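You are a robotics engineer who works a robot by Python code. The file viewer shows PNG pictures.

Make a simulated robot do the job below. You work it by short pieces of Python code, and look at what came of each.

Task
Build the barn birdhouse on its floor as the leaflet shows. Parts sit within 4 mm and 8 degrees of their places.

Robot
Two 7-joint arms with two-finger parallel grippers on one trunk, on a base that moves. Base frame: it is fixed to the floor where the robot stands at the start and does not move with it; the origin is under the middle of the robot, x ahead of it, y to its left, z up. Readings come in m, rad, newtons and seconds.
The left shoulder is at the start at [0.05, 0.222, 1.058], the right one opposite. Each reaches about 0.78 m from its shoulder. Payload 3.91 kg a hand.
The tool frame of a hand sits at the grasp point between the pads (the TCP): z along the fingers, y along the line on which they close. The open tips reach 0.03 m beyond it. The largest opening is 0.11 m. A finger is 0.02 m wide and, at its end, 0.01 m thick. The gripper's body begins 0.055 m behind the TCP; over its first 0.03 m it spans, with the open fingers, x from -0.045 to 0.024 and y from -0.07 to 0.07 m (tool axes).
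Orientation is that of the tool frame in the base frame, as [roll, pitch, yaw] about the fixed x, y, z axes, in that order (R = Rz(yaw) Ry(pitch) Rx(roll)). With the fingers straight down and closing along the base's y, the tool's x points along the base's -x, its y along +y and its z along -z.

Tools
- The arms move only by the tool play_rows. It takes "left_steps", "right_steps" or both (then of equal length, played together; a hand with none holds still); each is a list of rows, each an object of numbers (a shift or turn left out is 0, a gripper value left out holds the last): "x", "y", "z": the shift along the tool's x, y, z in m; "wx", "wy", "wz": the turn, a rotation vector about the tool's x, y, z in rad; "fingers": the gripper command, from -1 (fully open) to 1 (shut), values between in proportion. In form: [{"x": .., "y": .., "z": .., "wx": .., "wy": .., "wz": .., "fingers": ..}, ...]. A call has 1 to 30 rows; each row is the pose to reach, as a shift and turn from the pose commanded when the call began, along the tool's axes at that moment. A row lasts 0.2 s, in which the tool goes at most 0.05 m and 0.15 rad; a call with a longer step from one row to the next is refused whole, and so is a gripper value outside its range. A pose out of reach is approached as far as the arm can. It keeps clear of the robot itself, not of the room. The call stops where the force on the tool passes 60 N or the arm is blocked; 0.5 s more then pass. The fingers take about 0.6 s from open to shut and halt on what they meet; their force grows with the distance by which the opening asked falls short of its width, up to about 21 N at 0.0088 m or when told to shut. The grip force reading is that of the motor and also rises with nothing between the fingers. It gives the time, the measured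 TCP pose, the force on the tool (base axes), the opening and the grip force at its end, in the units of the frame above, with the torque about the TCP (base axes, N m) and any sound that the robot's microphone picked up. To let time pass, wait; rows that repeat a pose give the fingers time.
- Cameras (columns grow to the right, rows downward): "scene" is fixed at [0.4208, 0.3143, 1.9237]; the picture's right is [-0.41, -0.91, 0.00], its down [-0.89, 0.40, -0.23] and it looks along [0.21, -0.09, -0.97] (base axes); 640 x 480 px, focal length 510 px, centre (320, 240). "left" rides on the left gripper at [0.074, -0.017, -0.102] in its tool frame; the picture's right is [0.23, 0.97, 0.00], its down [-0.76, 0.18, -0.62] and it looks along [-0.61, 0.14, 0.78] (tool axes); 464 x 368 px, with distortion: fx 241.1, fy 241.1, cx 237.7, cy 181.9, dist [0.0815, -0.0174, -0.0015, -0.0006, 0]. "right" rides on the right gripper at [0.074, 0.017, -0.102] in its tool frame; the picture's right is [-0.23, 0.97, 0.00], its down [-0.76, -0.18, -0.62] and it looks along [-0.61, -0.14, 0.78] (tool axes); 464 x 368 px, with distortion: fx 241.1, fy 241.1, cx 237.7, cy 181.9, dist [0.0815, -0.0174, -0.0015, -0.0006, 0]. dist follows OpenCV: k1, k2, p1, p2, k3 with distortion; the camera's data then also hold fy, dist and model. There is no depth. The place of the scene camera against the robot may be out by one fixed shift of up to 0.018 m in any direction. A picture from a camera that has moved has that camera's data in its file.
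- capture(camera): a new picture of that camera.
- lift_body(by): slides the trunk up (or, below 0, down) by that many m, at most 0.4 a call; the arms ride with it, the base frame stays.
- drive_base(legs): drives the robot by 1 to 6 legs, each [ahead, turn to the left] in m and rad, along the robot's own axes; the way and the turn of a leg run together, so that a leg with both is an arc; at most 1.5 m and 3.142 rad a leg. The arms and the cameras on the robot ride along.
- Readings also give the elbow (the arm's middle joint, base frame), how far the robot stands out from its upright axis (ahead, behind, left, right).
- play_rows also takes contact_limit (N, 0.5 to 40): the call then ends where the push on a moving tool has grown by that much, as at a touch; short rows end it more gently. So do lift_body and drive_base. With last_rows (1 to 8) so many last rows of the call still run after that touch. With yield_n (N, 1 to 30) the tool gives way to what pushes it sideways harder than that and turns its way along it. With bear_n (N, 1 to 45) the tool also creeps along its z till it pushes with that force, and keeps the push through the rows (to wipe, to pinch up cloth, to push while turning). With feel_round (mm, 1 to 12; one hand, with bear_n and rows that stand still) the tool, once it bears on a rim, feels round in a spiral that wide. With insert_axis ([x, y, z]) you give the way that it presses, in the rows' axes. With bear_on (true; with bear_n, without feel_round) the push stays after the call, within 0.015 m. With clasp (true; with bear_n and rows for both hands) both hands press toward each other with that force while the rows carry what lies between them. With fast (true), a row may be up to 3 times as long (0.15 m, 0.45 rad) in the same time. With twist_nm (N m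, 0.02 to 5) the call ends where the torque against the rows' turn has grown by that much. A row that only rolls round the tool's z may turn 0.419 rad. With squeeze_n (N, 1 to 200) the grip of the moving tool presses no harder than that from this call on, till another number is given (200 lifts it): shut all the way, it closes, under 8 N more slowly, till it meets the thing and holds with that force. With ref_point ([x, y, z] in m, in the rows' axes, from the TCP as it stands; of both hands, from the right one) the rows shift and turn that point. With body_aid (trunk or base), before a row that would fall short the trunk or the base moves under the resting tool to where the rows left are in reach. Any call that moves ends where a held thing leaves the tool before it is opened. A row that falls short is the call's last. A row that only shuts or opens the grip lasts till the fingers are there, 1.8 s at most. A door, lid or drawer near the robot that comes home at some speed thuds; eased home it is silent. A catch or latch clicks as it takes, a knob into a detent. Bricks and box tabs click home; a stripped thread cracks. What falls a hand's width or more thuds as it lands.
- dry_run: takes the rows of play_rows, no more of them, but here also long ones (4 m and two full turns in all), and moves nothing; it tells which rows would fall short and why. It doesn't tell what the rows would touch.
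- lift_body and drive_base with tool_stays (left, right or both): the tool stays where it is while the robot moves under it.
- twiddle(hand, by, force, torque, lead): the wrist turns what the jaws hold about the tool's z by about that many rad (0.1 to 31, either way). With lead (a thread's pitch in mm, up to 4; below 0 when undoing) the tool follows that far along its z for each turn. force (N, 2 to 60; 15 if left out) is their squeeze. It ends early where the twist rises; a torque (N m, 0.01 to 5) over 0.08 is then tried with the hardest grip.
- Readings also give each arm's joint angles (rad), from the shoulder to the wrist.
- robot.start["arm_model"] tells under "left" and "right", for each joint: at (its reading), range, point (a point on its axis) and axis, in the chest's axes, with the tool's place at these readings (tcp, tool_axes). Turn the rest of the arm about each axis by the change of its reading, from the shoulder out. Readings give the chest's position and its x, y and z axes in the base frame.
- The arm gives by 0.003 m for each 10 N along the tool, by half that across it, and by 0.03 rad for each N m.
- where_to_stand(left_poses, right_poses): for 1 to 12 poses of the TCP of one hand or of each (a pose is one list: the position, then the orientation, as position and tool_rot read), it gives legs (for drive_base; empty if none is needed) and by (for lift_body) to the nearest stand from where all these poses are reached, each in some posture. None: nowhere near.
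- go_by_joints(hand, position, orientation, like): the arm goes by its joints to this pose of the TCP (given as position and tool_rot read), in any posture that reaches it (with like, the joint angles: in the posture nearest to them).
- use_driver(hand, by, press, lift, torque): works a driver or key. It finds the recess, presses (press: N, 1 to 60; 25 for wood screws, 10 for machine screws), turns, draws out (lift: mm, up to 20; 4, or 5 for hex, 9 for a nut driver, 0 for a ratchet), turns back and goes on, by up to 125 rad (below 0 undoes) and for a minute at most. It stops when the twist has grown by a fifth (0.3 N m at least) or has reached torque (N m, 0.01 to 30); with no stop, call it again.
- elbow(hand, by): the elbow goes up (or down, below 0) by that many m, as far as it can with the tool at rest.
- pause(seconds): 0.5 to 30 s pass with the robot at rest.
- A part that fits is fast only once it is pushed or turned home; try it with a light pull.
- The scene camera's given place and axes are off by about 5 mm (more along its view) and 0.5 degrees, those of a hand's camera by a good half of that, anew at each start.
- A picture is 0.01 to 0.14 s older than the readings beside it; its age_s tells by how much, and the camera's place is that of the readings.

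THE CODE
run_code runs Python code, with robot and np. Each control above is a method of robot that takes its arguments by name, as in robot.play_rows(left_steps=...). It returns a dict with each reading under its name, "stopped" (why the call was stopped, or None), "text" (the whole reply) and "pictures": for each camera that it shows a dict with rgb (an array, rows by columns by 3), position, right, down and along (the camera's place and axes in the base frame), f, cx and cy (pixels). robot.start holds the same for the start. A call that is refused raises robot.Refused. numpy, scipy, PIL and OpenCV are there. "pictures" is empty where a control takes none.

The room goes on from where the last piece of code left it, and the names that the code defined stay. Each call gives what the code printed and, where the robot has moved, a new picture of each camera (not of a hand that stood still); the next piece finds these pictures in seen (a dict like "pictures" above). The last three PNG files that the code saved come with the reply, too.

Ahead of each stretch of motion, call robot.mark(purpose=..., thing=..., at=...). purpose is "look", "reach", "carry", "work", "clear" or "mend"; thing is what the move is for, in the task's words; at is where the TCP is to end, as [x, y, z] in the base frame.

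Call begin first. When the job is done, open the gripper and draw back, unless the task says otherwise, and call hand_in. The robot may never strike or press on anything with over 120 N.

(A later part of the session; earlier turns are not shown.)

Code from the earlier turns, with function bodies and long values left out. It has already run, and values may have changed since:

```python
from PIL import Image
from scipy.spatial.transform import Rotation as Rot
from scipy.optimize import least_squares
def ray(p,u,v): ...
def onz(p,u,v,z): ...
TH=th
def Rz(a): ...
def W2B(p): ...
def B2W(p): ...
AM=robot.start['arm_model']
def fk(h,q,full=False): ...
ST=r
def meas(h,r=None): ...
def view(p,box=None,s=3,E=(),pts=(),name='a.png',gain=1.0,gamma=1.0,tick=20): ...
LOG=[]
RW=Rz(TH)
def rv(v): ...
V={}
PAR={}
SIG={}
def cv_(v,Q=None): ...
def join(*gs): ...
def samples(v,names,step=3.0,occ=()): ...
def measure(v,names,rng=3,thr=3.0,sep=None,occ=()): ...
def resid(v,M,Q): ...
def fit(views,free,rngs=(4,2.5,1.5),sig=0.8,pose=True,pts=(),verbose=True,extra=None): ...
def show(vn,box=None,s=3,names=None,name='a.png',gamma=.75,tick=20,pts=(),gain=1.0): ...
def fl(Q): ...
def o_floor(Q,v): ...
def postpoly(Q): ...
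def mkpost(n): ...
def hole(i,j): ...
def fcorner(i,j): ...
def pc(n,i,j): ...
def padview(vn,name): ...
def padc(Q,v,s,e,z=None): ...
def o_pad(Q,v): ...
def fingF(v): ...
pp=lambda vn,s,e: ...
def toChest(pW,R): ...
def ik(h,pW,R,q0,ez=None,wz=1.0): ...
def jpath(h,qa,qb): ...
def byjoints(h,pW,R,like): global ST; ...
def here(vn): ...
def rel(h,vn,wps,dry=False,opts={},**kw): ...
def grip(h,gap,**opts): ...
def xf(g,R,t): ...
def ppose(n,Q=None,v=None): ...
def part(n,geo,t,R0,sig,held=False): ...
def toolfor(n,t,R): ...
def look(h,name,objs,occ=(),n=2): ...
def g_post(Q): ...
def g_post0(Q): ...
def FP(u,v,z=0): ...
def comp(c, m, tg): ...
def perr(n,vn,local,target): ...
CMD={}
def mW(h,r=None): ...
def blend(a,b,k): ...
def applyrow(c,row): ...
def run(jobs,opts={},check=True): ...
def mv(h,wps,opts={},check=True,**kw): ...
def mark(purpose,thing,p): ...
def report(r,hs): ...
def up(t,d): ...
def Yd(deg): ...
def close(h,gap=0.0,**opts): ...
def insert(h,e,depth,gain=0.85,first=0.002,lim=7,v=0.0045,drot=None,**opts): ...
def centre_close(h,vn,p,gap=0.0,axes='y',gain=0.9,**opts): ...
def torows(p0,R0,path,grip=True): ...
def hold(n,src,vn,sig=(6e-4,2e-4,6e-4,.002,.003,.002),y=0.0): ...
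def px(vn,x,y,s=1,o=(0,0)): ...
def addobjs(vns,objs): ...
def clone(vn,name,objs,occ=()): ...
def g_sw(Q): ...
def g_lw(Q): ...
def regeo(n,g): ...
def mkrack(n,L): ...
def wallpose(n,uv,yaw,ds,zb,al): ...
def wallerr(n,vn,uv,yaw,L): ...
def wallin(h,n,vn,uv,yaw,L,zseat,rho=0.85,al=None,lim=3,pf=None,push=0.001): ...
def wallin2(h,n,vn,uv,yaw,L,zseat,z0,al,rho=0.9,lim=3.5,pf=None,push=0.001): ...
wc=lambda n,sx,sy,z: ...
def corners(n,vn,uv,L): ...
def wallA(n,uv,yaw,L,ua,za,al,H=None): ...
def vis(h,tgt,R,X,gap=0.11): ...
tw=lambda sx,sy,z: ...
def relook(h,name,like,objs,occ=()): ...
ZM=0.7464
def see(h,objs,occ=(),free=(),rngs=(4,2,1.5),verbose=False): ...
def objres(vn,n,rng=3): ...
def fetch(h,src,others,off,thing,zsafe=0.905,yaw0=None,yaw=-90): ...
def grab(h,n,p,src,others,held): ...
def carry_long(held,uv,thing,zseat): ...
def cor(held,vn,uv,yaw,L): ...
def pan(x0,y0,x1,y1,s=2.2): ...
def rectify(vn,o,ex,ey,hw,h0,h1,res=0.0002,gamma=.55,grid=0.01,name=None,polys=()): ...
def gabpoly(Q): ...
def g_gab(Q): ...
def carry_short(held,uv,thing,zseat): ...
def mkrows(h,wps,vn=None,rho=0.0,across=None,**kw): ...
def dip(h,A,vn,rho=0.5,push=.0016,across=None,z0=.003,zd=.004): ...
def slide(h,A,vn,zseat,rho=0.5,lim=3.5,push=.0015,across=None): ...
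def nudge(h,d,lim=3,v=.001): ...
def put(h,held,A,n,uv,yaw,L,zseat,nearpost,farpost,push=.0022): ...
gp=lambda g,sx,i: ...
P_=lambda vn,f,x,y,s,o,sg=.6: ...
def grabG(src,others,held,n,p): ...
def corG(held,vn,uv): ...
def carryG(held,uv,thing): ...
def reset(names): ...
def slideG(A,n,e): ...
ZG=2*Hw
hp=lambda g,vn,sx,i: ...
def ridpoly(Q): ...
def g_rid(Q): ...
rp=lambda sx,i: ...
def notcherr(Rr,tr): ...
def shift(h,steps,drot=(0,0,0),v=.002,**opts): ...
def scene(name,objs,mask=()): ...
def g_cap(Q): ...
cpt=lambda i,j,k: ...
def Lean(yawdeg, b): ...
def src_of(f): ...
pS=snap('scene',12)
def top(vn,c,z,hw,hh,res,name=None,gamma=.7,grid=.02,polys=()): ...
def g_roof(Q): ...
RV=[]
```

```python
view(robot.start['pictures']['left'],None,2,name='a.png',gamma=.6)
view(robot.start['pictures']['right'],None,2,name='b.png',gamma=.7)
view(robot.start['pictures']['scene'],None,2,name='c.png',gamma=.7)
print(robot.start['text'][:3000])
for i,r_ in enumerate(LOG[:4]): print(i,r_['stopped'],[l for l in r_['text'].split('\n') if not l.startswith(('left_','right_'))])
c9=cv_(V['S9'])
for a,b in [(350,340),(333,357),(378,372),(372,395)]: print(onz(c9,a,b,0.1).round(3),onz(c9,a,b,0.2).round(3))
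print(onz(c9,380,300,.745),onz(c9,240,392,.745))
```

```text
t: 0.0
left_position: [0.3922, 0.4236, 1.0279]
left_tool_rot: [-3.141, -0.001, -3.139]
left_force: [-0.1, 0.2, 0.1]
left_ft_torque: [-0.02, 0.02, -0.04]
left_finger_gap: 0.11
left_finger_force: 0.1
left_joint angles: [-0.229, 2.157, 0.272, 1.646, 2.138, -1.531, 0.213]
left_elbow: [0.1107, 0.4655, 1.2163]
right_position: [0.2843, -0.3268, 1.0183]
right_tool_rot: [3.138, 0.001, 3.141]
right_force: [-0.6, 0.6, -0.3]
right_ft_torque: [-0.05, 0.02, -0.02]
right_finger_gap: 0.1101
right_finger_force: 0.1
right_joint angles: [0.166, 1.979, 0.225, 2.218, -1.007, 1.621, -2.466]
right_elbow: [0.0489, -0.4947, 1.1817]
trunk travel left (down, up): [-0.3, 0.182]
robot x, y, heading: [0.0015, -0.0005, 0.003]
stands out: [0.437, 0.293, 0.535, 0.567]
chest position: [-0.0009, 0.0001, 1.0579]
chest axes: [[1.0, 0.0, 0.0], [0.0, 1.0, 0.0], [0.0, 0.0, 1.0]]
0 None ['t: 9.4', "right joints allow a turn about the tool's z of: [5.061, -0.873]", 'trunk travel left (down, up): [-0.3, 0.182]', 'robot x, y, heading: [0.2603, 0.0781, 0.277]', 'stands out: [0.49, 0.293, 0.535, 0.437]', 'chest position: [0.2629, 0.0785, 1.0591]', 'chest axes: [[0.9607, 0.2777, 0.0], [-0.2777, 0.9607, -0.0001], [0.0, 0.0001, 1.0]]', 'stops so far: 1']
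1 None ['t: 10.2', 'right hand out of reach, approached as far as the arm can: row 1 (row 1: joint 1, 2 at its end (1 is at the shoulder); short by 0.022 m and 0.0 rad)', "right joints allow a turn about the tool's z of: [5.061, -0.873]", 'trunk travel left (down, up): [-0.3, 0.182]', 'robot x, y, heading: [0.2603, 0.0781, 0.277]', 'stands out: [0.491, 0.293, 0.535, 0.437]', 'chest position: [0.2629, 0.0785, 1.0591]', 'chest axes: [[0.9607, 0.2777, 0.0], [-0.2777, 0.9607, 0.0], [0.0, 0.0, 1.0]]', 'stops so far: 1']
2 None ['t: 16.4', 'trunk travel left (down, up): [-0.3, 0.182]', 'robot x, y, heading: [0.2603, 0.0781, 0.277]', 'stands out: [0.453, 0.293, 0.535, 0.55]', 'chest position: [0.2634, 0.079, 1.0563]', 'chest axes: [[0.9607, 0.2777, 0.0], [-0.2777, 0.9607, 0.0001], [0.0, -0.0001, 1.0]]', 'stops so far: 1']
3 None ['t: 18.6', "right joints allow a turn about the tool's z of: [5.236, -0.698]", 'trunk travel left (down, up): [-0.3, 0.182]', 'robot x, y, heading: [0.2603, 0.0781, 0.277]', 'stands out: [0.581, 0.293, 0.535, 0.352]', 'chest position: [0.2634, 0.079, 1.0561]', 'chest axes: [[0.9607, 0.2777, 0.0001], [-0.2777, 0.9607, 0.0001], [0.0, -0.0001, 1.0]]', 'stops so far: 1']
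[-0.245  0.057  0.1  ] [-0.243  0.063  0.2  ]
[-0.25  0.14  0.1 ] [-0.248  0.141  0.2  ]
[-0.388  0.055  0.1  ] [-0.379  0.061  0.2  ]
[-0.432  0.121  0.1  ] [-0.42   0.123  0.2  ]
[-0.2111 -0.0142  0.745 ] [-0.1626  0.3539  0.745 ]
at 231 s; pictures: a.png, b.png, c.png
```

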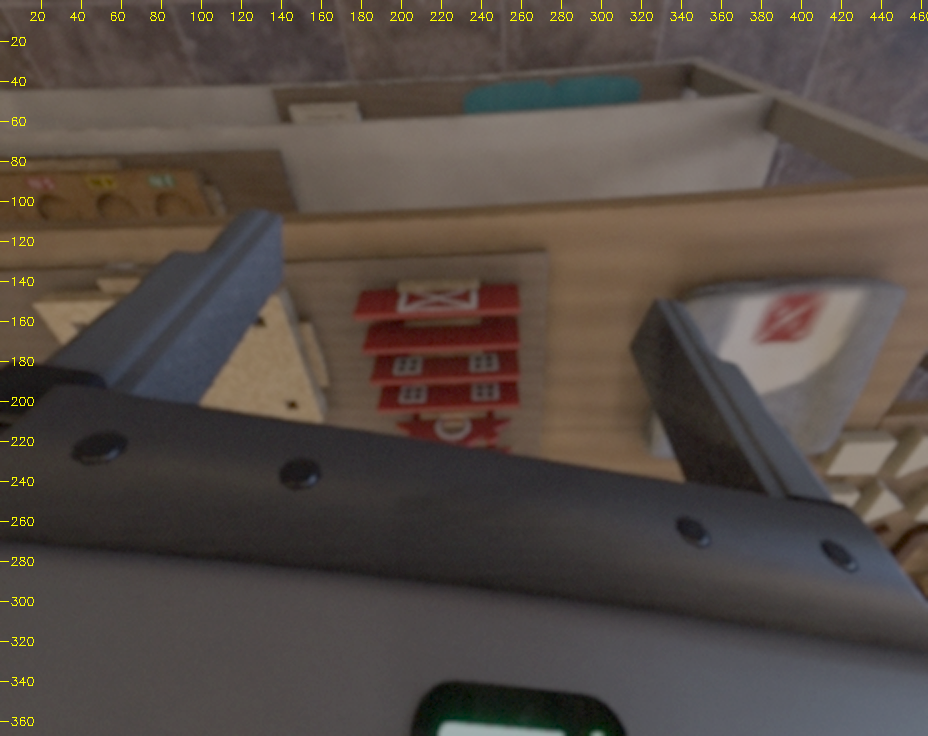

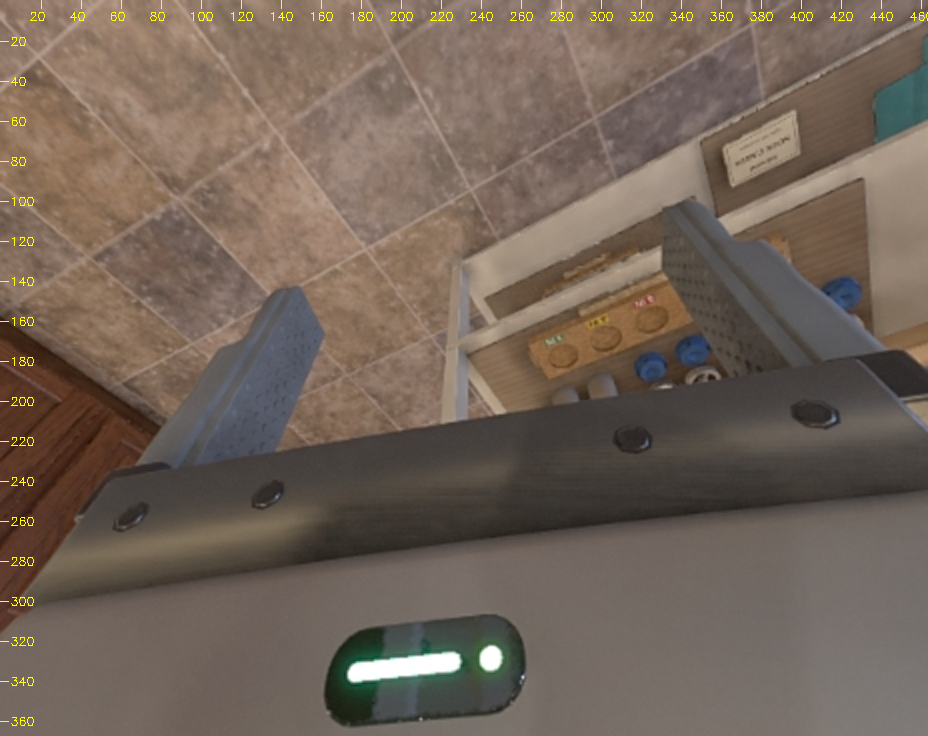

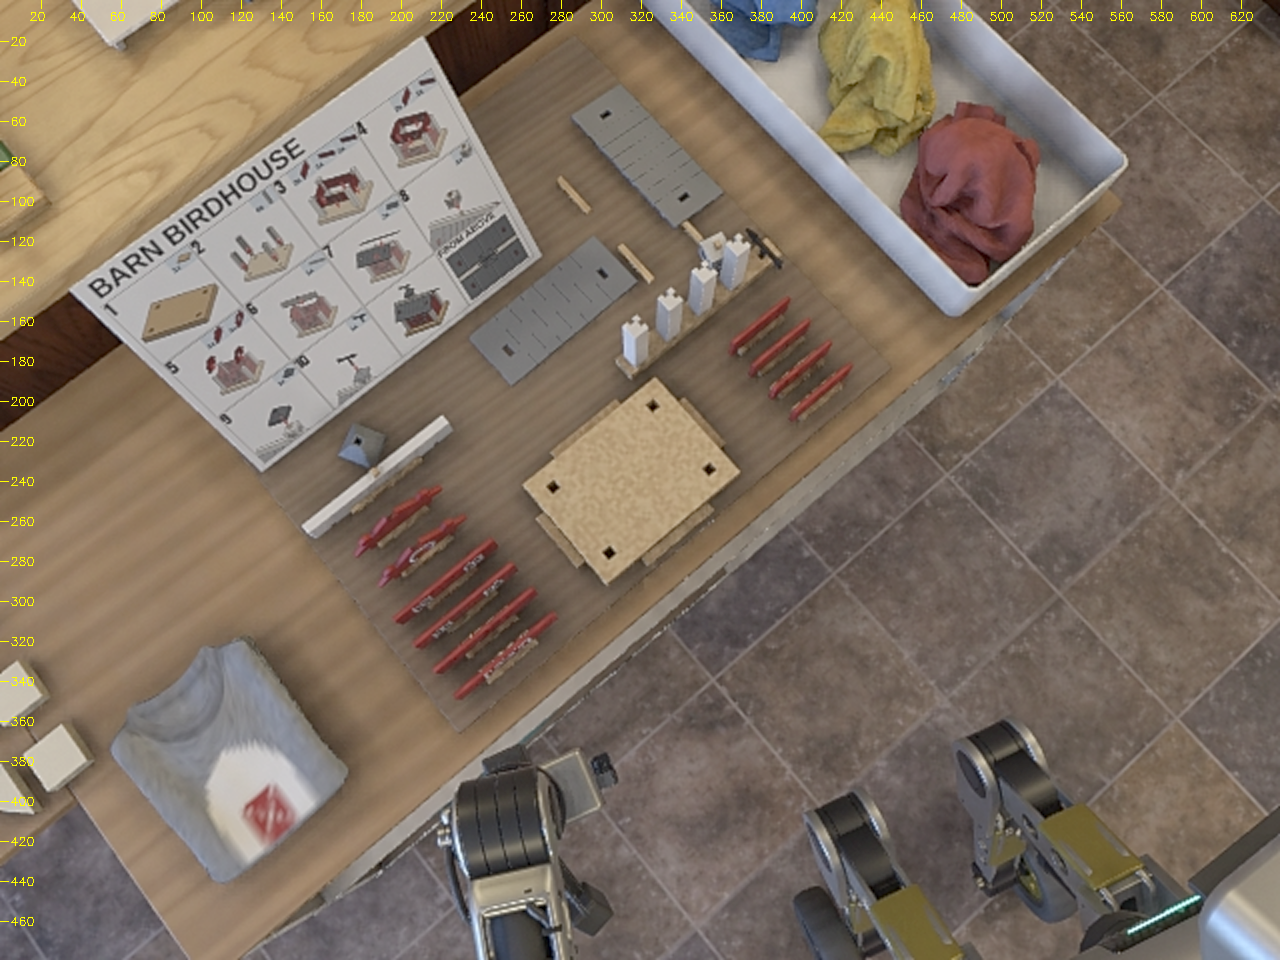

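```python
AL=PAR['gab'][3]; print(np.degrees(AL))
TIP=0.030
def slopeT(side,tilt=0.,lift=0.):
    "roof pose (R,t in W) on side=+1 back / -1 front; tilt about the wing tips (rad), lift along the normal"
    a,h,w,al,nb,nz,tc,tb,tt,thh=PAR['gab']; Rf,tf=fl(PAR)
    def ax(al):
        e=np.array([-side*np.cos(al),0,np.sin(al)]); n=np.array([side*np.sin(al),0,np.cos(al)]); return e,n
    e0,n0=ax(al); e,n=ax(al+tilt); T=np.array([side*w,0,ZG+h])
    t=T+e*tc+n0*lift; R=np.stack([np.cross(e,n),e,n],1)
    return Rf@R,tf+Rf@t
def gripT(R,t,s,xo,lean=0.,dl=.0007):
    "tool pose on a roof; s=+1: camera toward local +x; xo: offset toward the camera"
    L,wr,we=PAR['roof_d'][:3]
    Rt=R@np.diag([s,-s,-1.])@rv([0,-np.radians(lean),0])
    tip=t+R@np.array([s*xo,(wr-we)/2,dl+.01*abs(np.sin(np.radians(lean)))])
    return tip-Rt[:,2]*TIP,RW@Rt
def yawof(Rb): Rw=RW.T@Rb; return np.degrees(np.arctan2(-Rw[1,0],-Rw[0,0]))
BASE=B2W([0.2603,0.0781,0]); print(BASE)
def ik2(h,pW,R,q0,phi,zc,base=None):
    cp=W2B((BASE if base is None else base)*[1,1,0])+[0,0,zc]; cR=Rz(TH+np.radians(phi)); cp=cp+cR@[.0025,0,0]
    p,Rc=cR.T@(W2B(pW)-cp),cR.T@R; lo,hi=np.array(AM[h]['range']).T
    def f(q):
        t,Rt,pts=fk(h,q,True); m=np.minimum(q-lo,hi-q)
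        return np.concatenate([(t-p)*100,Rot.from_matrix(Rc.T@Rt).as_rotvec()*30,(q-q0)*3e-3,np.maximum(0,.35-m)*.3])
    s=least_squares(f,np.clip(q0,lo+1e-3,hi-1e-3),bounds=(lo,hi)); t,Rt,pts=fk(h,s.x,True)
    return s.x,np.linalg.norm(t-p)+.1*Rot.from_matrix(Rc.T@Rt).magnitude(),B2W(cp+cR@pts[3]),np.minimum(s.x-lo,hi-s.x).min()
def best(h,pW,R,phi,zc):
    q0=np.array(ST[h+'_joint angles']); o=[]
    for q7 in(-2.3,-.8,.8,2.3):
        q=q0.copy(); q[6]=q7; o.append(ik2(h,pW,R,q,phi,zc))
    return min(o,key=lambda a:a[1]*100-min(a[3],.3))
tl=np.radians(9.5); cand={}
for s in(1,-1):
    cand['pickA%+d'%s]=gripT(*ppose('RA'),s,.02); cand['pickB%+d'%s]=gripT(*ppose('RB'),s,.02)
    cand['back%+d'%s]=gripT(*slopeT(1,tl),s,.02); cand['front%+d'%s]=gripT(*slopeT(-1,tl),s,.02)
for phi,zc in[(30,1.06),(40,1.06),(40,1.15)]:
    print('phi',phi,zc)
    for k,(p,R) in cand.items():
        q,e,el,m=best('right',p,R,phi,zc); print('  %-8s'%k,p.round(3),'yaw %4.0f'%yawof(R),'err %.3f m %.2f'%(e,m),q.round(2),el.round(2))
```

```text
36.49121732579307
[-0.4376 -0.0117  0.    ]
phi 30 1.06
  pickA+1  [ 0.213 -0.037  0.777] yaw  -89 err 0.000 m 0.58 [ 1.34  0.77 -1.48  1.08 -1.68  1.43 -0.76] [ 0.01 -0.23  1.01]
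  pickB+1  [ 0.317 -0.28   0.781] yaw  180 err 0.028 m 0.10 [ 1.36  0.79 -1.47  0.14 -1.42  1.4  -0.15] [ 0.01 -0.24  1.02]
  back+1   [0.056 0.029 0.904] yaw  -90 err 0.000 m 0.25 [ 1.86  0.57 -2.24  1.12 -0.49  1.76 -0.7 ] [ 0.01 -0.18  1.12]
  front+1  [-0.076 -0.011  0.904] yaw   90 err 0.033 m 0.00 [ 1.96  0.44 -2.02  2.51 -1.97  1.82 -2.13] [-0.   -0.14  1.16]
  pickA-1  [ 0.214 -0.077  0.777] yaw   91 err 0.000 m 0.59 [ 1.33  0.88 -1.49  1.15 -1.67  1.42  2.34] [ 0.   -0.27  1.01]
  pickB-1  [ 0.277 -0.28   0.782] yaw   -0 err 0.005 m 0.00 [ 1.37  0.75 -2.22  0.03 -0.66  1.45  2.91] [ 0.01 -0.23  1.  ]
  back-1   [ 0.056 -0.011  0.904] yaw   90 err 0.000 m 0.24 [ 1.89  0.69 -2.24  1.22 -0.55  1.76  2.43] [ 0.01 -0.22  1.12]
  front-1  [-0.076  0.029  0.904] yaw  -90 err 0.000 m 0.00 [ 2.12  0.31 -2.11  2.51 -1.92  1.66  1.11] [-0.03 -0.12  1.2 ]
phi 40 1.06
  pickA+1  [ 0.213 -0.037  0.777] yaw  -89 err 0.000 m 0.63 [ 1.32  1.1  -1.51  1.3  -1.64  1.38 -0.68] [ 0.02 -0.25  1.02]
  pickB+1  [ 0.317 -0.28   0.781] yaw  180 err 0.012 m 0.10 [ 1.3   1.02 -1.46  0.14 -1.34  1.42 -0.21] [ 0.03 -0.23  1.01]
  back+1   [0.056 0.029 0.904] yaw  -90 err 0.000 m 0.29 [ 1.93  0.9  -2.23  1.36 -0.59  1.71 -0.6 ] [ 0.03 -0.2   1.12]
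  front+1  [-0.076 -0.011  0.904] yaw   90 err 0.065 m 0.00 [ 1.82  0.56 -1.95  2.51 -1.92  2.01 -2.06] [ 0.03 -0.09  1.12]
  pickA-1  [ 0.214 -0.077  0.777] yaw   91 err 0.000 m 0.60 [ 1.32  1.2  -1.53  1.34 -1.62  1.36  2.4 ] [ 0.01 -0.28  1.03]
  pickB-1  [ 0.277 -0.28   0.782] yaw   -0 err 0.008 m 0.00 [ 1.72  1.18 -2.57  0.59 -0.63  1.22  3.  ] [ 0.02 -0.28  1.06]
  back-1   [ 0.056 -0.011  0.904] yaw   90 err 0.000 m 0.26 [ 1.96  1.03 -2.24  1.43 -0.66  1.75  2.53] [ 0.03 -0.23  1.11]
  front-1  [-0.076  0.029  0.904] yaw  -90 err 0.032 m 0.00 [ 2.08  0.4  -2.13  2.51 -1.83  1.75  1.18] [ 0.   -0.06  1.19]
phi 40 1.15
  pickA+1  [ 0.213 -0.037  0.777] yaw  -89 err 0.000 m 0.82 [ 1.14  0.99 -1.53  1.14 -1.65  1.19 -0.74] [ 0.02 -0.23  1.08]
  pickB+1  [ 0.317 -0.28   0.781] yaw  180 err 0.030 m 0.10 [ 1.05  0.97 -1.32  0.14 -1.29  1.25 -0.23] [ 0.02 -0.22  1.06]
  back+1   [0.056 0.029 0.904] yaw  -90 err 0.000 m 0.35 [ 1.54  0.91 -1.93  1.28 -0.8   1.66 -0.63] [ 0.04 -0.19  1.14]
  front+1  [-0.076 -0.011  0.904] yaw   90 err 0.033 m 0.00 [ 1.53  0.54 -2.25  2.51 -2.41  2.01 -1.91] [ 0.04 -0.09  1.13]
  pickA-1  [ 0.214 -0.077  0.777] yaw   91 err 0.000 m 0.65 [ 1.13  1.09 -1.55  1.18 -1.62  1.15  2.35] [ 0.02 -0.25  1.08]
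  pickB-1  [ 0.277 -0.28   0.782] yaw   -0 err 0.002 m 0.00 [ 1.06  0.93 -2.22  0.03 -0.37  1.29  2.83] [ 0.02 -0.22  1.05]
  back-1   [ 0.056 -0.011  0.904] yaw   90 err 0.000 m 0.35 [ 1.59  1.02 -1.99  1.36 -0.81  1.66  2.47] [ 0.03 -0.23  1.14]
  front-1  [-0.076  0.029  0.904] yaw  -90 err 0.004 m 0.00 [ 1.79  0.34 -2.36  2.51 -2.21  1.79  1.39] [ 0.02 -0.03  1.2 ]
at 231 s; pictures: none, as the robot has not moved
```

```python
for phi,zc in[(18,1.06),(22,1.06),(26,1.06),(22,1.0)]:
    print('phi',phi,zc)
    cand={}
    for ln in(18,24):
        cand['pickB%d'%ln]=gripT(*ppose('RB'),-1,.012,ln); cand['front%d'%ln]=gripT(*slopeT(-1,tl),-1,.012,ln)
        p,R=cand['front%d'%ln]; cand['fr_up%d'%ln]=(p+.05*slopeT(-1)[0][:,2],R)
    for s in(1,-1):
        cand['pickA%+d'%s]=gripT(*ppose('RA'),s,.02); cand['back%+d'%s]=gripT(*slopeT(1,tl),s,.02)
        p,R=cand['back%+d'%s]; cand['bk_up%d'%s]=(p+.05*slopeT(1)[0][:,2],R)
    for k,(p,R) in cand.items():
        q,e,el,m=best('right',p,R,phi,zc); print('  %-8s'%k,p.round(3),'yaw %4.0f'%yawof(R),'err %.3f m %.2f'%(e,m),q.round(2),el.round(2))
```

```text
phi 18 1.06
  pickB18  [ 0.276 -0.28   0.783] yaw   -2 err 0.000 m 0.10 [ 1.32  0.88 -1.46  0.81 -1.57  1.07 -2.9 ] [-0.06 -0.35  1.01]
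  front18  [-0.077  0.03   0.905] yaw -103 err 0.000 m 0.35 [ 2.13 -0.03 -2.07  2.14 -1.64  1.66  0.91] [-0.08 -0.1   1.21]
  fr_up18  [-0.107  0.03   0.945] yaw -103 err 0.000 m 0.33 [ 2.28 -0.06 -1.96  2.18 -1.46  1.66  0.91] [-0.11 -0.1   1.25]
  pickB24  [ 0.273 -0.28   0.783] yaw   -3 err 0.000 m 0.23 [ 1.37  0.97 -1.61  0.99 -1.57  0.91 -2.78] [-0.08 -0.37  1.02]
  front24  [-0.077  0.033  0.905] yaw -108 err 0.000 m 0.30 [ 2.14 -0.1  -2.09  2.05 -1.54  1.68  0.88] [-0.09 -0.08  1.21]
  fr_up24  [-0.106  0.033  0.945] yaw -108 err 0.000 m 0.28 [ 2.29 -0.12 -2.    2.09 -1.37  1.69  0.88] [-0.12 -0.09  1.25]
  pickA+1  [ 0.213 -0.037  0.777] yaw  -89 err 0.000 m 0.56 [ 1.37  0.33 -1.46  0.67 -1.72  1.45 -0.94] [-0.03 -0.19  1.  ]
  back+1   [0.056 0.029 0.904] yaw  -90 err 0.000 m 0.09 [ 1.74  0.15 -2.25  0.7  -0.41  1.92 -0.83] [-0.03 -0.14  1.1 ]
  bk_up1   [0.085 0.029 0.944] yaw  -90 err 0.015 m 0.00 [ 1.83  0.05 -2.57  0.56 -0.14  2.01 -0.95] [-0.04 -0.12  1.12]
  pickA-1  [ 0.214 -0.077  0.777] yaw   91 err 0.000 m 0.55 [ 1.36  0.46 -1.45  0.78 -1.72  1.45  2.19] [-0.03 -0.23  1.  ]
  back-1   [ 0.056 -0.011  0.904] yaw   90 err 0.000 m 0.13 [ 1.79  0.29 -2.26  0.87 -0.46  1.88  2.3 ] [-0.03 -0.18  1.11]
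  bk_up-1  [ 0.085 -0.011  0.944] yaw   90 err 0.007 m 0.00 [ 1.86  0.14 -2.57  0.64 -0.19  2.01  2.15] [-0.03 -0.15  1.13]
phi 22 1.06
  pickB18  [ 0.276 -0.28   0.783] yaw   -2 err 0.000 m 0.14 [ 1.29  1.02 -1.45  0.91 -1.57  1.06 -2.86] [-0.06 -0.36  1.01]
  front18  [-0.077  0.03   0.905] yaw -103 err 0.000 m 0.33 [ 2.15  0.01 -2.1   2.19 -1.61  1.66  0.96] [-0.07 -0.09  1.21]
  fr_up18  [-0.107  0.03   0.945] yaw -103 err 0.000 m 0.29 [ 2.3  -0.01 -1.99  2.23 -1.43  1.66  0.96] [-0.1  -0.09  1.25]
  pickB24  [ 0.273 -0.28   0.783] yaw   -3 err 0.000 m 0.26 [ 1.36  1.1  -1.62  1.07 -1.57  0.89 -2.74] [-0.07 -0.38  1.03]
  front24  [-0.077  0.033  0.905] yaw -108 err 0.000 m 0.34 [ 2.17 -0.06 -2.13  2.1  -1.5   1.66  0.93] [-0.09 -0.07  1.22]
  fr_up24  [-0.106  0.033  0.945] yaw -108 err 0.000 m 0.32 [ 2.31 -0.08 -2.03  2.14 -1.34  1.67  0.92] [-0.11 -0.08  1.25]
  pickA+1  [ 0.213 -0.037  0.777] yaw  -89 err 0.000 m 0.57 [ 1.37  0.49 -1.49  0.84 -1.69  1.44 -0.86] [-0.01 -0.21  1.01]
  back+1   [0.056 0.029 0.904] yaw  -90 err 0.000 m 0.16 [ 1.79  0.3  -2.25  0.87 -0.43  1.85 -0.78] [-0.01 -0.16  1.11]
  bk_up1   [0.085 0.029 0.944] yaw  -90 err 0.004 m 0.00 [ 1.85  0.14 -2.57  0.61 -0.16  2.01 -0.94] [-0.03 -0.12  1.12]
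  pickA-1  [ 0.214 -0.077  0.777] yaw   91 err 0.000 m 0.57 [ 1.36  0.61 -1.48  0.93 -1.69  1.44  2.25] [-0.02 -0.25  1.01]
  back-1   [ 0.056 -0.011  0.904] yaw   90 err 0.000 m 0.18 [ 1.83  0.42 -2.25  1.   -0.48  1.83  2.34] [-0.01 -0.2   1.12]
  bk_up-1  [ 0.085 -0.011  0.944] yaw   90 err 0.000 m 0.00 [ 1.84  0.32 -2.3   0.74 -0.42  2.01  2.27] [-0.02 -0.17  1.12]
phi 26 1.06
  pickB18  [ 0.276 -0.28   0.783] yaw   -2 err 0.000 m 0.17 [ 1.24  1.15 -1.41  1.   -1.57  1.05 -2.84] [-0.06 -0.37  1.02]
  front18  [-0.077  0.03   0.905] yaw -103 err 0.000 m 0.27 [ 2.16  0.06 -2.12  2.24 -1.58  1.66  1.02] [-0.06 -0.08  1.22]
  fr_up18  [-0.107  0.03   0.945] yaw -103 err 0.000 m 0.24 [ 2.31  0.03 -2.01  2.27 -1.4   1.66  1.01] [-0.09 -0.08  1.25]
  pickB24  [ 0.273 -0.28   0.783] yaw   -3 err 0.000 m 0.28 [ 1.34  1.23 -1.62  1.15 -1.57  0.87 -2.72] [-0.07 -0.38  1.03]
  front24  [-0.077  0.033  0.905] yaw -108 err 0.000 m 0.35 [ 2.18 -0.01 -2.16  2.15 -1.48  1.66  0.98] [-0.08 -0.06  1.22]
  fr_up24  [-0.106  0.033  0.945] yaw -108 err 0.000 m 0.33 [ 2.33 -0.04 -2.06  2.19 -1.3   1.66  0.97] [-0.11 -0.07  1.26]
  pickA+1  [ 0.213 -0.037  0.777] yaw  -89 err 0.000 m 0.57 [ 1.35  0.64 -1.48  0.97 -1.69  1.44 -0.8 ] [-0.   -0.23  1.01]
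  back+1   [0.056 0.029 0.904] yaw  -90 err 0.000 m 0.21 [ 1.83  0.43 -2.24  1.01 -0.46  1.8  -0.74] [-0.   -0.17  1.12]
  bk_up1   [0.085 0.029 0.944] yaw  -90 err 0.000 m 0.03 [ 1.83  0.35 -2.26  0.75 -0.42  1.98 -0.8 ] [-0.   -0.14  1.12]
  pickA-1  [ 0.214 -0.077  0.777] yaw   91 err 0.000 m 0.58 [ 1.34  0.75 -1.48  1.04 -1.68  1.43  2.3 ] [-0.01 -0.26  1.01]
  back-1   [ 0.056 -0.011  0.904] yaw   90 err 0.000 m 0.22 [ 1.86  0.56 -2.25  1.12 -0.51  1.79  2.39] [-0.   -0.21  1.12]
  bk_up-1  [ 0.085 -0.011  0.944] yaw   90 err 0.000 m 0.05 [ 1.88  0.47 -2.27  0.9  -0.47  1.95  2.32] [-0.   -0.18  1.13]
phi 22 1.0
  pickB18  [ 0.276 -0.28   0.783] yaw   -2 err 0.000 m 0.17 [ 1.44  1.06 -1.49  0.98 -1.57  1.18 -2.83] [-0.06 -0.37  0.98]
  front18  [-0.077  0.03   0.905] yaw -103 err 0.000 m 0.33 [ 2.33  0.08 -2.02  2.19 -1.46  1.66  0.82] [-0.1  -0.12  1.2 ]
  fr_up18  [-0.107  0.03   0.945] yaw -103 err 0.000 m 0.32 [ 2.49  0.06 -1.93  2.19 -1.29  1.66  0.78] [-0.13 -0.13  1.23]
  pickB24  [ 0.273 -0.28   0.783] yaw   -3 err 0.000 m 0.28 [ 1.53  1.14 -1.66  1.14 -1.57  1.01 -2.72] [-0.08 -0.39  0.99]
  front24  [-0.077  0.033  0.905] yaw -108 err 0.000 m 0.35 [ 2.36 -0.01 -2.07  2.1  -1.36  1.66  0.79] [-0.11 -0.1   1.2 ]
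  fr_up24  [-0.106  0.033  0.945] yaw -108 err 0.000 m 0.35 [ 2.52 -0.03 -1.99  2.11 -1.19  1.66  0.74] [-0.15 -0.11  1.24]
  pickA+1  [ 0.213 -0.037  0.777] yaw  -89 err 0.000 m 0.45 [ 1.47  0.53 -1.47  0.9  -1.67  1.55 -0.83] [-0.01 -0.22  0.97]
  back+1   [0.056 0.029 0.904] yaw  -90 err 0.000 m 0.07 [ 1.9   0.29 -2.26  0.87 -0.37  1.94 -0.74] [-0.02 -0.16  1.08]
  bk_up1   [0.085 0.029 0.944] yaw  -90 err 0.018 m 0.00 [ 2.    0.18 -2.57  0.73 -0.12  2.01 -0.88] [-0.04 -0.13  1.11]
  pickA-1  [ 0.214 -0.077  0.777] yaw   91 err 0.000 m 0.45 [ 1.46  0.64 -1.47  0.99 -1.67  1.55  2.28] [-0.01 -0.25  0.97]
  back-1   [ 0.056 -0.011  0.904] yaw   90 err 0.000 m 0.09 [ 1.94  0.42 -2.27  1.   -0.42  1.92  2.38] [-0.02 -0.2   1.09]
  bk_up-1  [ 0.085 -0.011  0.944] yaw   90 err 0.012 m 0.00 [ 2.04  0.28 -2.57  0.82 -0.18  2.01  2.22] [-0.03 -0.16  1.12]
at 231 s; pictures: none, as the robot has not moved
```

```python
LN=20; pB,RBt=gripT(*ppose('RB'),-1,.012,LN)
mark('reach','roof panel',pB)
r=robot.drive_base(legs=[[0.0,float(np.radians(25))]],tool_stays='right'); ST=r; LOG.append(r)
print(r['stopped']); print(r['text']); report(r,['right','left'])
for h in('left','right'): CMD[h]=mW(h)
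```

```text
None
t: 235.8
left_position: [0.5702, 0.6461, 0.9542]
left_tool_rot: [-3.133, 0.294, -2.33]
left_force: [-0.2, 0.1, -0.3]
left_ft_torque: [0.0, 0.02, 0.01]
left_finger_gap: 0.0416
left_finger_force: 21.4
left_joint angles: [1.691, 0.599, -1.574, 1.225, 1.452, -1.438, 0.724]
left_elbow: [0.2458, 0.5561, 1.1091]
right_position: [0.8672, -0.043, 0.9555]
right_tool_rot: [-3.136, 0.001, -2.849]
right_force: [-0.7, -0.1, -0.7]
right_ft_torque: [-0.01, 0.0, -0.02]
right_finger_gap: 0.1101
right_finger_force: 0.0
right_joint angles: [1.569, 1.487, -1.344, 1.66, -1.557, 1.796, -2.541]
right_elbow: [0.6759, -0.2476, 1.0801]
trunk travel left (down, up): [-0.318, 0.164]
robot x, y, heading: [0.262, 0.0723, 0.72]
stands out: [0.631, 0.293, 0.435, 0.569]
chest position: [0.2631, 0.0784, 1.0756]
chest axes: [[0.7525, 0.6586, -0.0001], [-0.6586, 0.7525, 0.0], [0.0001, 0.0, 1.0]]
stops so far: 1
right t 235.8 W [ 111.1 -298.   955.5] yaw 0.5 F [-0.7  0.1 -0.7] gap 0.1101 0.0 q [ 1.57  1.49 -1.34  1.66 -1.56  1.8  -2.54]
left t 235.8 W [ 19.  446.7 954.2] yaw 30.2 F [-0.2  0.2 -0.3] gap 0.0416 21.4 q [ 1.69  0.6  -1.57  1.23  1.45 -1.44  0.72]
at 236 s; pictures: scene, left
```

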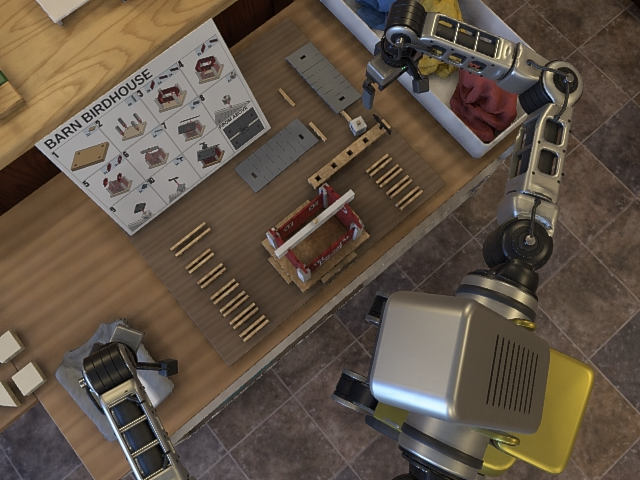

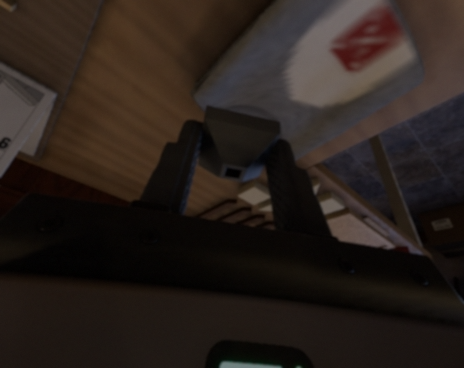

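```python
vn=see('right',['RA','RB'],verbose=True)
def edgeline(obs):
    # obs: list of (cam,(x1,y1),(x2,y2)) -> 3D line
    N=[];d=[]
    for c,a,b in obs:
        n=np.cross(ray(c,*a),ray(c,*b)); n/=np.linalg.norm(n); N.append(n); d.append(n@c['position'])
    N=np.array(N); d=np.array(d); o=[]
    for u_ in(0.0,0.3):
        o.append(np.r_[u_,np.linalg.lstsq(N[:,1:],d-N[:,0]*u_,rcond=None)[0]])
    return np.array(o)
show(vn,(0,0,300,260),3.5,name='a.png'); show('S9',(300,0,500,170),5,name='b.png',names=[])
show('R20f',(0,0,300,300),3.5,name='c.png',names=[]);
```

```text
{'R148': (89, 0.07)}
  v_R148 [-0.2  0.5 -0.3  0.1  0.2  0.3] +- [0.4 0.3 0.5 0.9 0.9 0.8]
at 236 s; pictures: a.png, b.png, c.png
```

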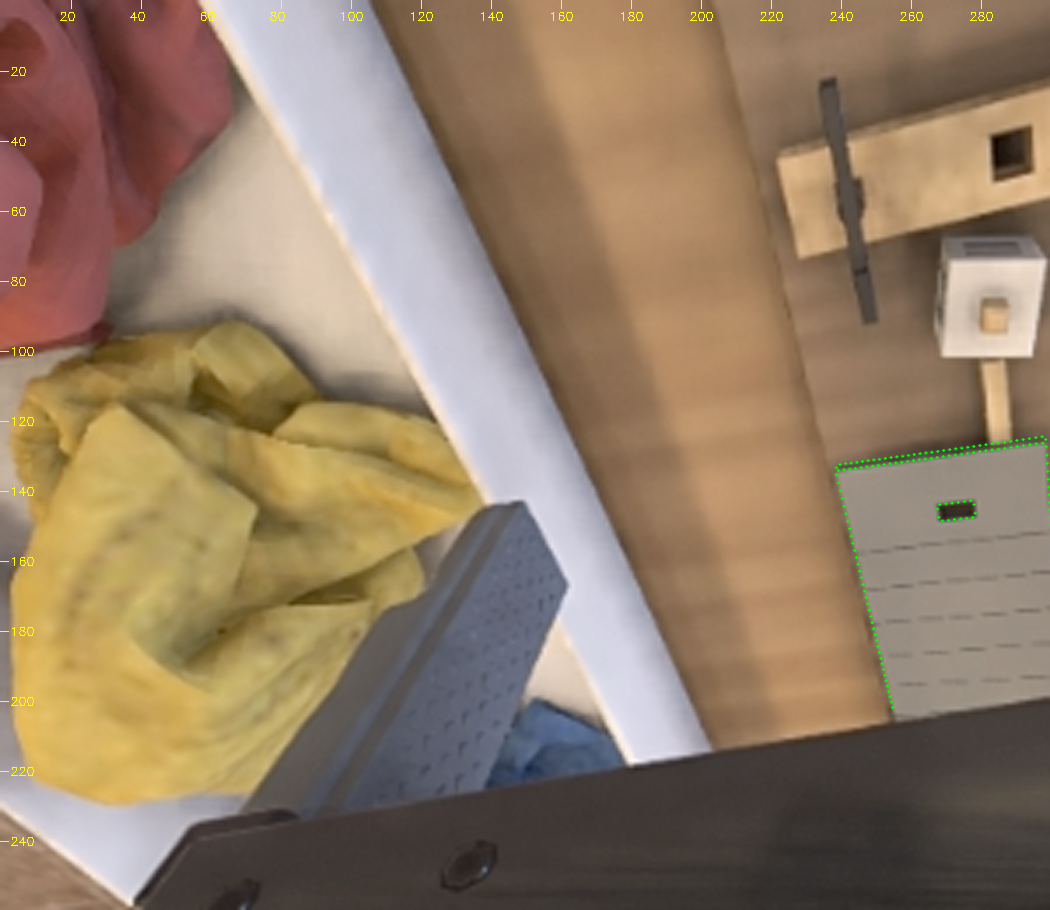

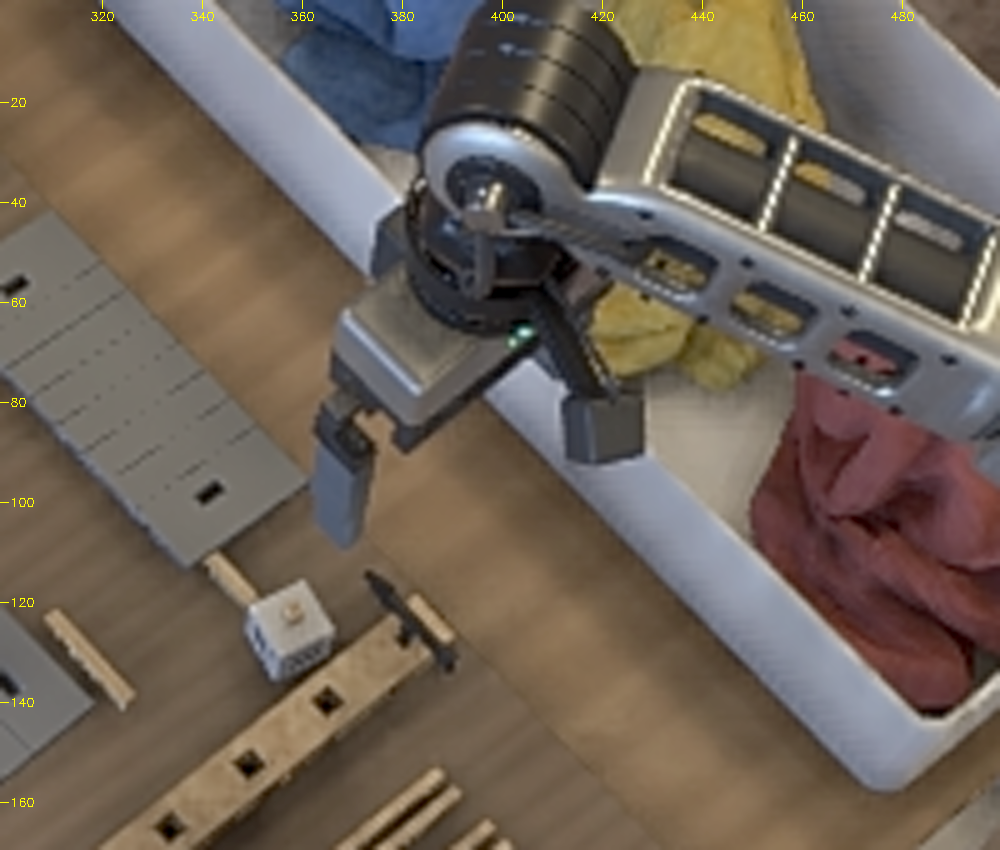

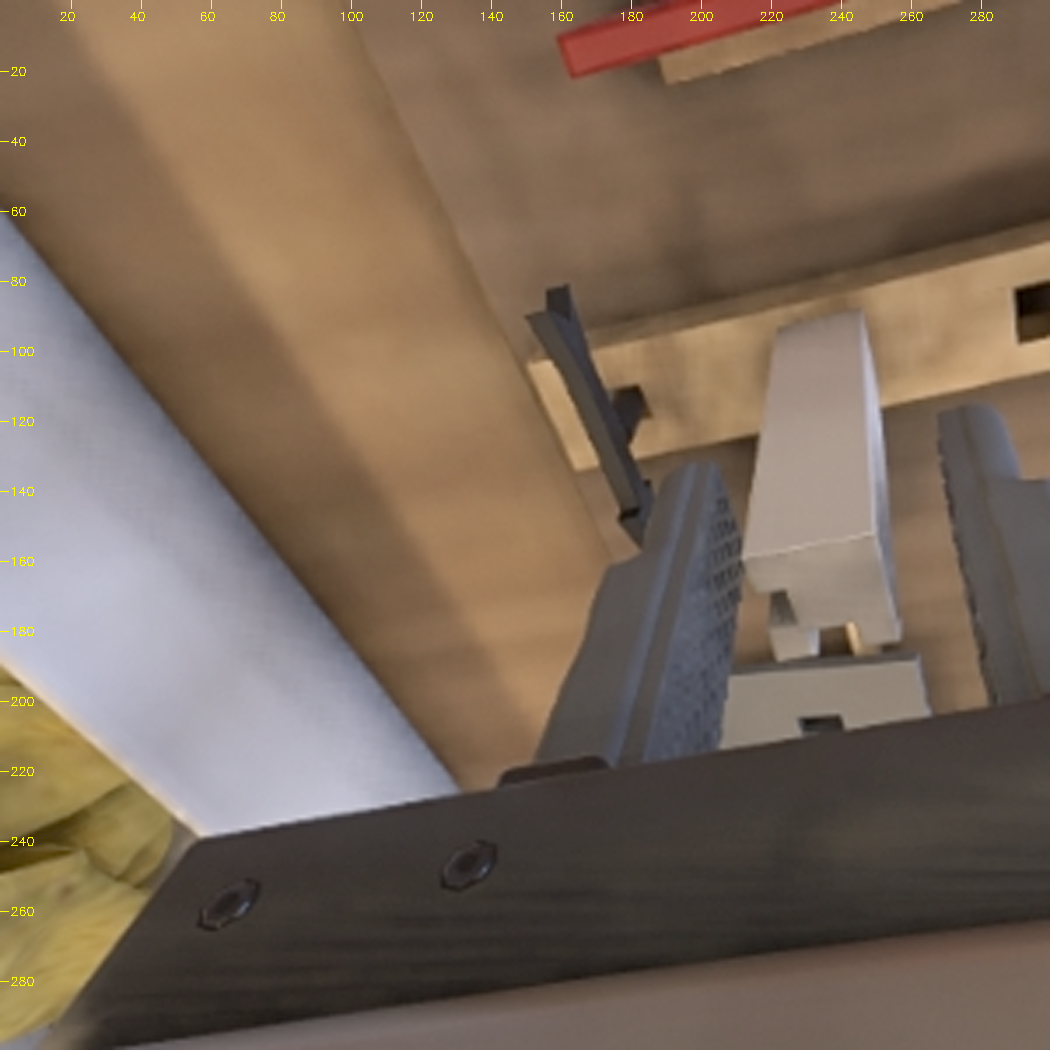

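```python
c1=cv_(V['R148']); c2=cv_(V['R20f']); c3=cv_(V['S9'])
print(edgeline([(c1,(60.5,3),(179,216)),(c2,(1,189),(57,238)),(c3,(342,1),(486,143))]).round(3))
print('mat edge',onz(c1,210,25,ZM),onz(c1,232,110,ZM))
Rb_,tb_=ppose('RB'); print('B corners',[(tb_+Rb_@np.array([x,y,0])).round(4) for x in(-.1,.1) for y in(.0367,-.0454)])
def pickB():
    Rb_,tb_=ppose('RB'); L,wr,we=PAR['roof_d'][:3]
    e=tb_+Rb_@np.array([0,-we,0]); R2=Rb_@rv([-np.radians(.8),0,0])      # a little less tilt than the panel
    return gripT(R2,e+R2@np.array([0,we,0]),-1,.012,LN,dl=.0012)
pB,RBt=pickB(); print(pB,yawof(RBt))
nB=ppose('RB')[0][:,2]
job=mkrows('right',[(pB+nB*.10+[-.03,0,0],RBt,.094),(pB+nB*.018,RBt,.090)],rad=.05,v=.035)
print(len(job[0]),robot.dry_run(right_steps=job[0])['text'])
```

```text
[[ 0.    -0.425  0.814]
 [ 0.3   -0.421  0.818]]
mat edge [ 0.0678 -0.3198  0.7464] [ 0.1628 -0.3181  0.7464]
B corners [array([ 0.1967, -0.2349,  0.7572]), array([ 0.1966, -0.3162,  0.7464]), array([ 0.3967, -0.2349,  0.7558]), array([ 0.3966, -0.3163,  0.745 ])]
[ 0.2746 -0.2794  0.7833] -2.470594927670387
8 every row is in reach
at 236 s; pictures: scene
```

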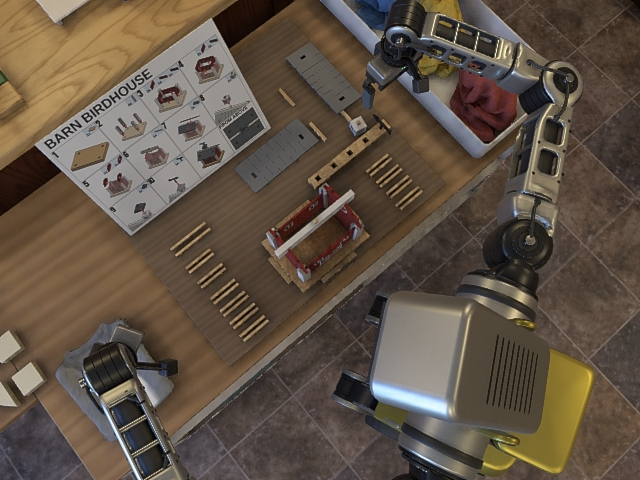

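```python
run({'right':job})
vn=see('right',['RB'],verbose=False); nB1=vn
SIG['RB'][4]=.002
fit(['S9r','R148','R15f','R20f','R5f',vn],['RB'],rngs=(2,1.5),verbose=1)
pB,RBt=pickB(); t_,R_=here(vn); print('to go',((pB-t_)*1000).round(1),'tool',(R_.T@(pB-t_)*1000).round(1),'rot',(Rot.from_matrix((RW.T@RBt)@R_.T).as_rotvec()*1000).round(1))
show(vn,(60,0,420,260),3.2,name='a.png');
```

```text
right t 237.9 W [ 273.7 -280.9  802.8] yaw -2.2 F [-0.1 -0.5 -0.8] gap 0.0903 0.1 q [ 1.24  1.15 -1.41  1.06 -1.62  1.02 -2.79]
   err [-1.1  0.9  1.7] [-0.4 -5.6  4.7] rows 8
{'S9r': (147, 0.21), 'R148': (88, 0.07), 'R15f': (187, 0.06), 'R20f': (170, 0.07), 'R5f': (128, 0.09), 'R149': (99, 0.38)}
  RB [ 296.1 -270.5  752.7   -2.3    1.9    3.9] +- [0.3 0.3 0.4 3.  1.6 1.8]
  v_R149 [ 0.  -0.4  0.2 -0.  -0.1  0. ] +- [0.6 0.3 0.4 1.  1.  1. ]
to go [ -0.    3.  -18.3] tool [ 6.3  0.8 17.4] rot [ 5.7 -0.8 -3.1]
at 238 s; pictures: scene, right, a.png
```

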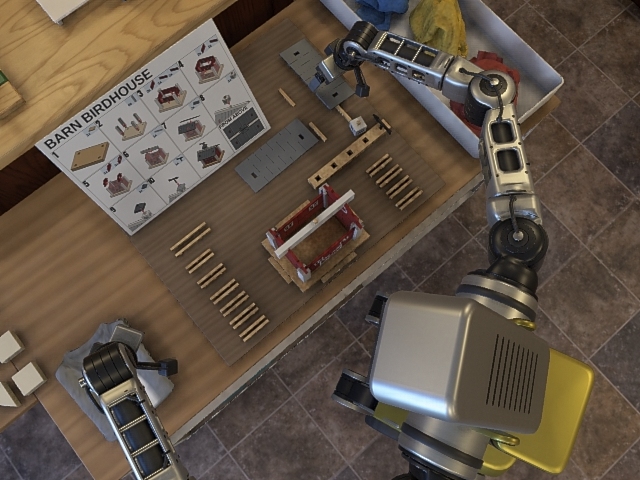

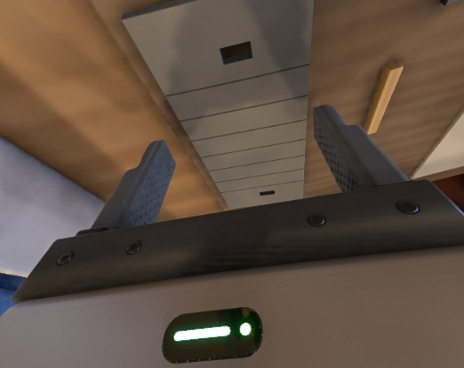

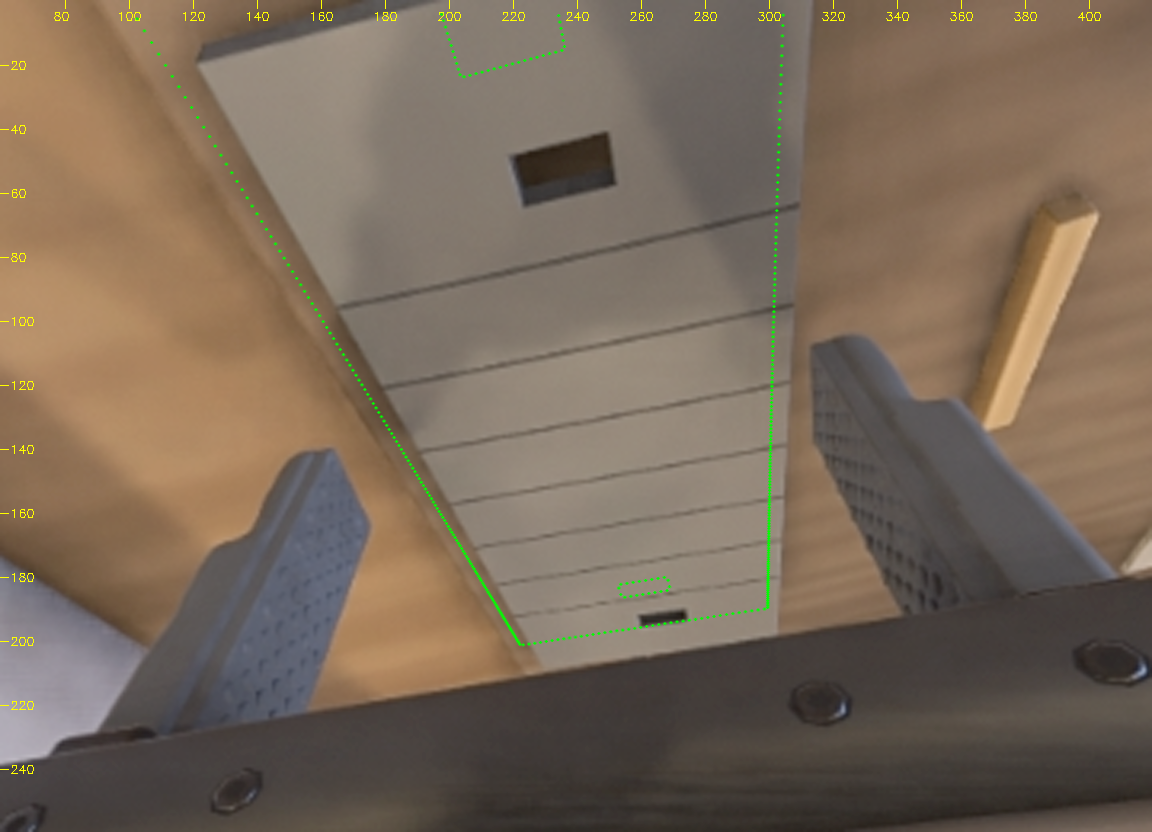

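```python
scene('S10',['RB','RA'])
a=show('S9r',(260,10,400,150),4,name=None); b=show('S10',(260,10,400,150),4,name=None)
Image.fromarray(np.hstack([a,b])).save('a.png')
print(V[vn]['P0'],V[vn]['position'],cv_(V[vn])['position'],B2W(V[vn]['position']))
print(ST['text'])
for k in ['position','right','down','along']: print(k,seen['right'][k],V[vn][k])
print(meas('right'))
```

```text
[ 0.2738 -0.2814  0.8023] [ 0.9167 -0.0031  0.874 ] [ 0.1703 -0.2749  0.8775] [ 0.1698 -0.2735  0.874 ]
t: 237.9
left_position: [0.5701, 0.6462, 0.9543]
left_tool_rot: [-3.135, 0.297, -2.329]
left_force: [0.0, -0.7, -0.1]
left_ft_torque: [-0.01, 0.01, -0.01]
left_finger_gap: 0.0416
left_finger_force: 21.2
left_joint angles: [1.691, 0.599, -1.574, 1.225, 1.452, -1.438, 0.724]
left_elbow: [0.2458, 0.5561, 1.1091]
right_position: [1.0185, 0.0189, 0.8028]
right_tool_rot: [3.016, 0.345, -2.896]
right_force: [0.0, -0.5, -0.8]
right_ft_torque: [-0.01, 0.03, 0.01]
right_finger_gap: 0.0903
right_finger_force: 0.1
right_joint angles: [1.241, 1.152, -1.407, 1.058, -1.623, 1.021, -2.789]
right_elbow: [0.7202, -0.1648, 1.0367]
right joints allow a turn about the tool's z of: [5.76, -0.175]
trunk travel left (down, up): [-0.318, 0.164]
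robot x, y, heading: [0.262, 0.0723, 0.72]
stands out: [0.631, 0.293, 0.435, 0.601]
chest position: [0.2629, 0.0784, 1.0756]
chest axes: [[0.7525, 0.6586, 0.0], [-0.6586, 0.7525, -0.0001], [-0.0001, 0.0, 1.0]]
stops so far: 1
position [ 0.9167 -0.0031  0.874 ] [ 0.9167 -0.0031  0.874 ]
right [-0.0652  0.9795  0.1911] [-0.0652  0.9795  0.1911]
down [ 0.5625 -0.1221  0.8177] [ 0.5625 -0.1221  0.8177]
along [ 0.8242  0.1608 -0.5429] [ 0.8242  0.1608 -0.5429]
(array([1.0185, 0.0189, 0.8028]), array([[-0.9128, -0.2823,  0.295 ],
       [-0.2288,  0.9521,  0.2031],
       [-0.3382,  0.1179, -0.9337]]))
at 238 s; pictures: a.png
```

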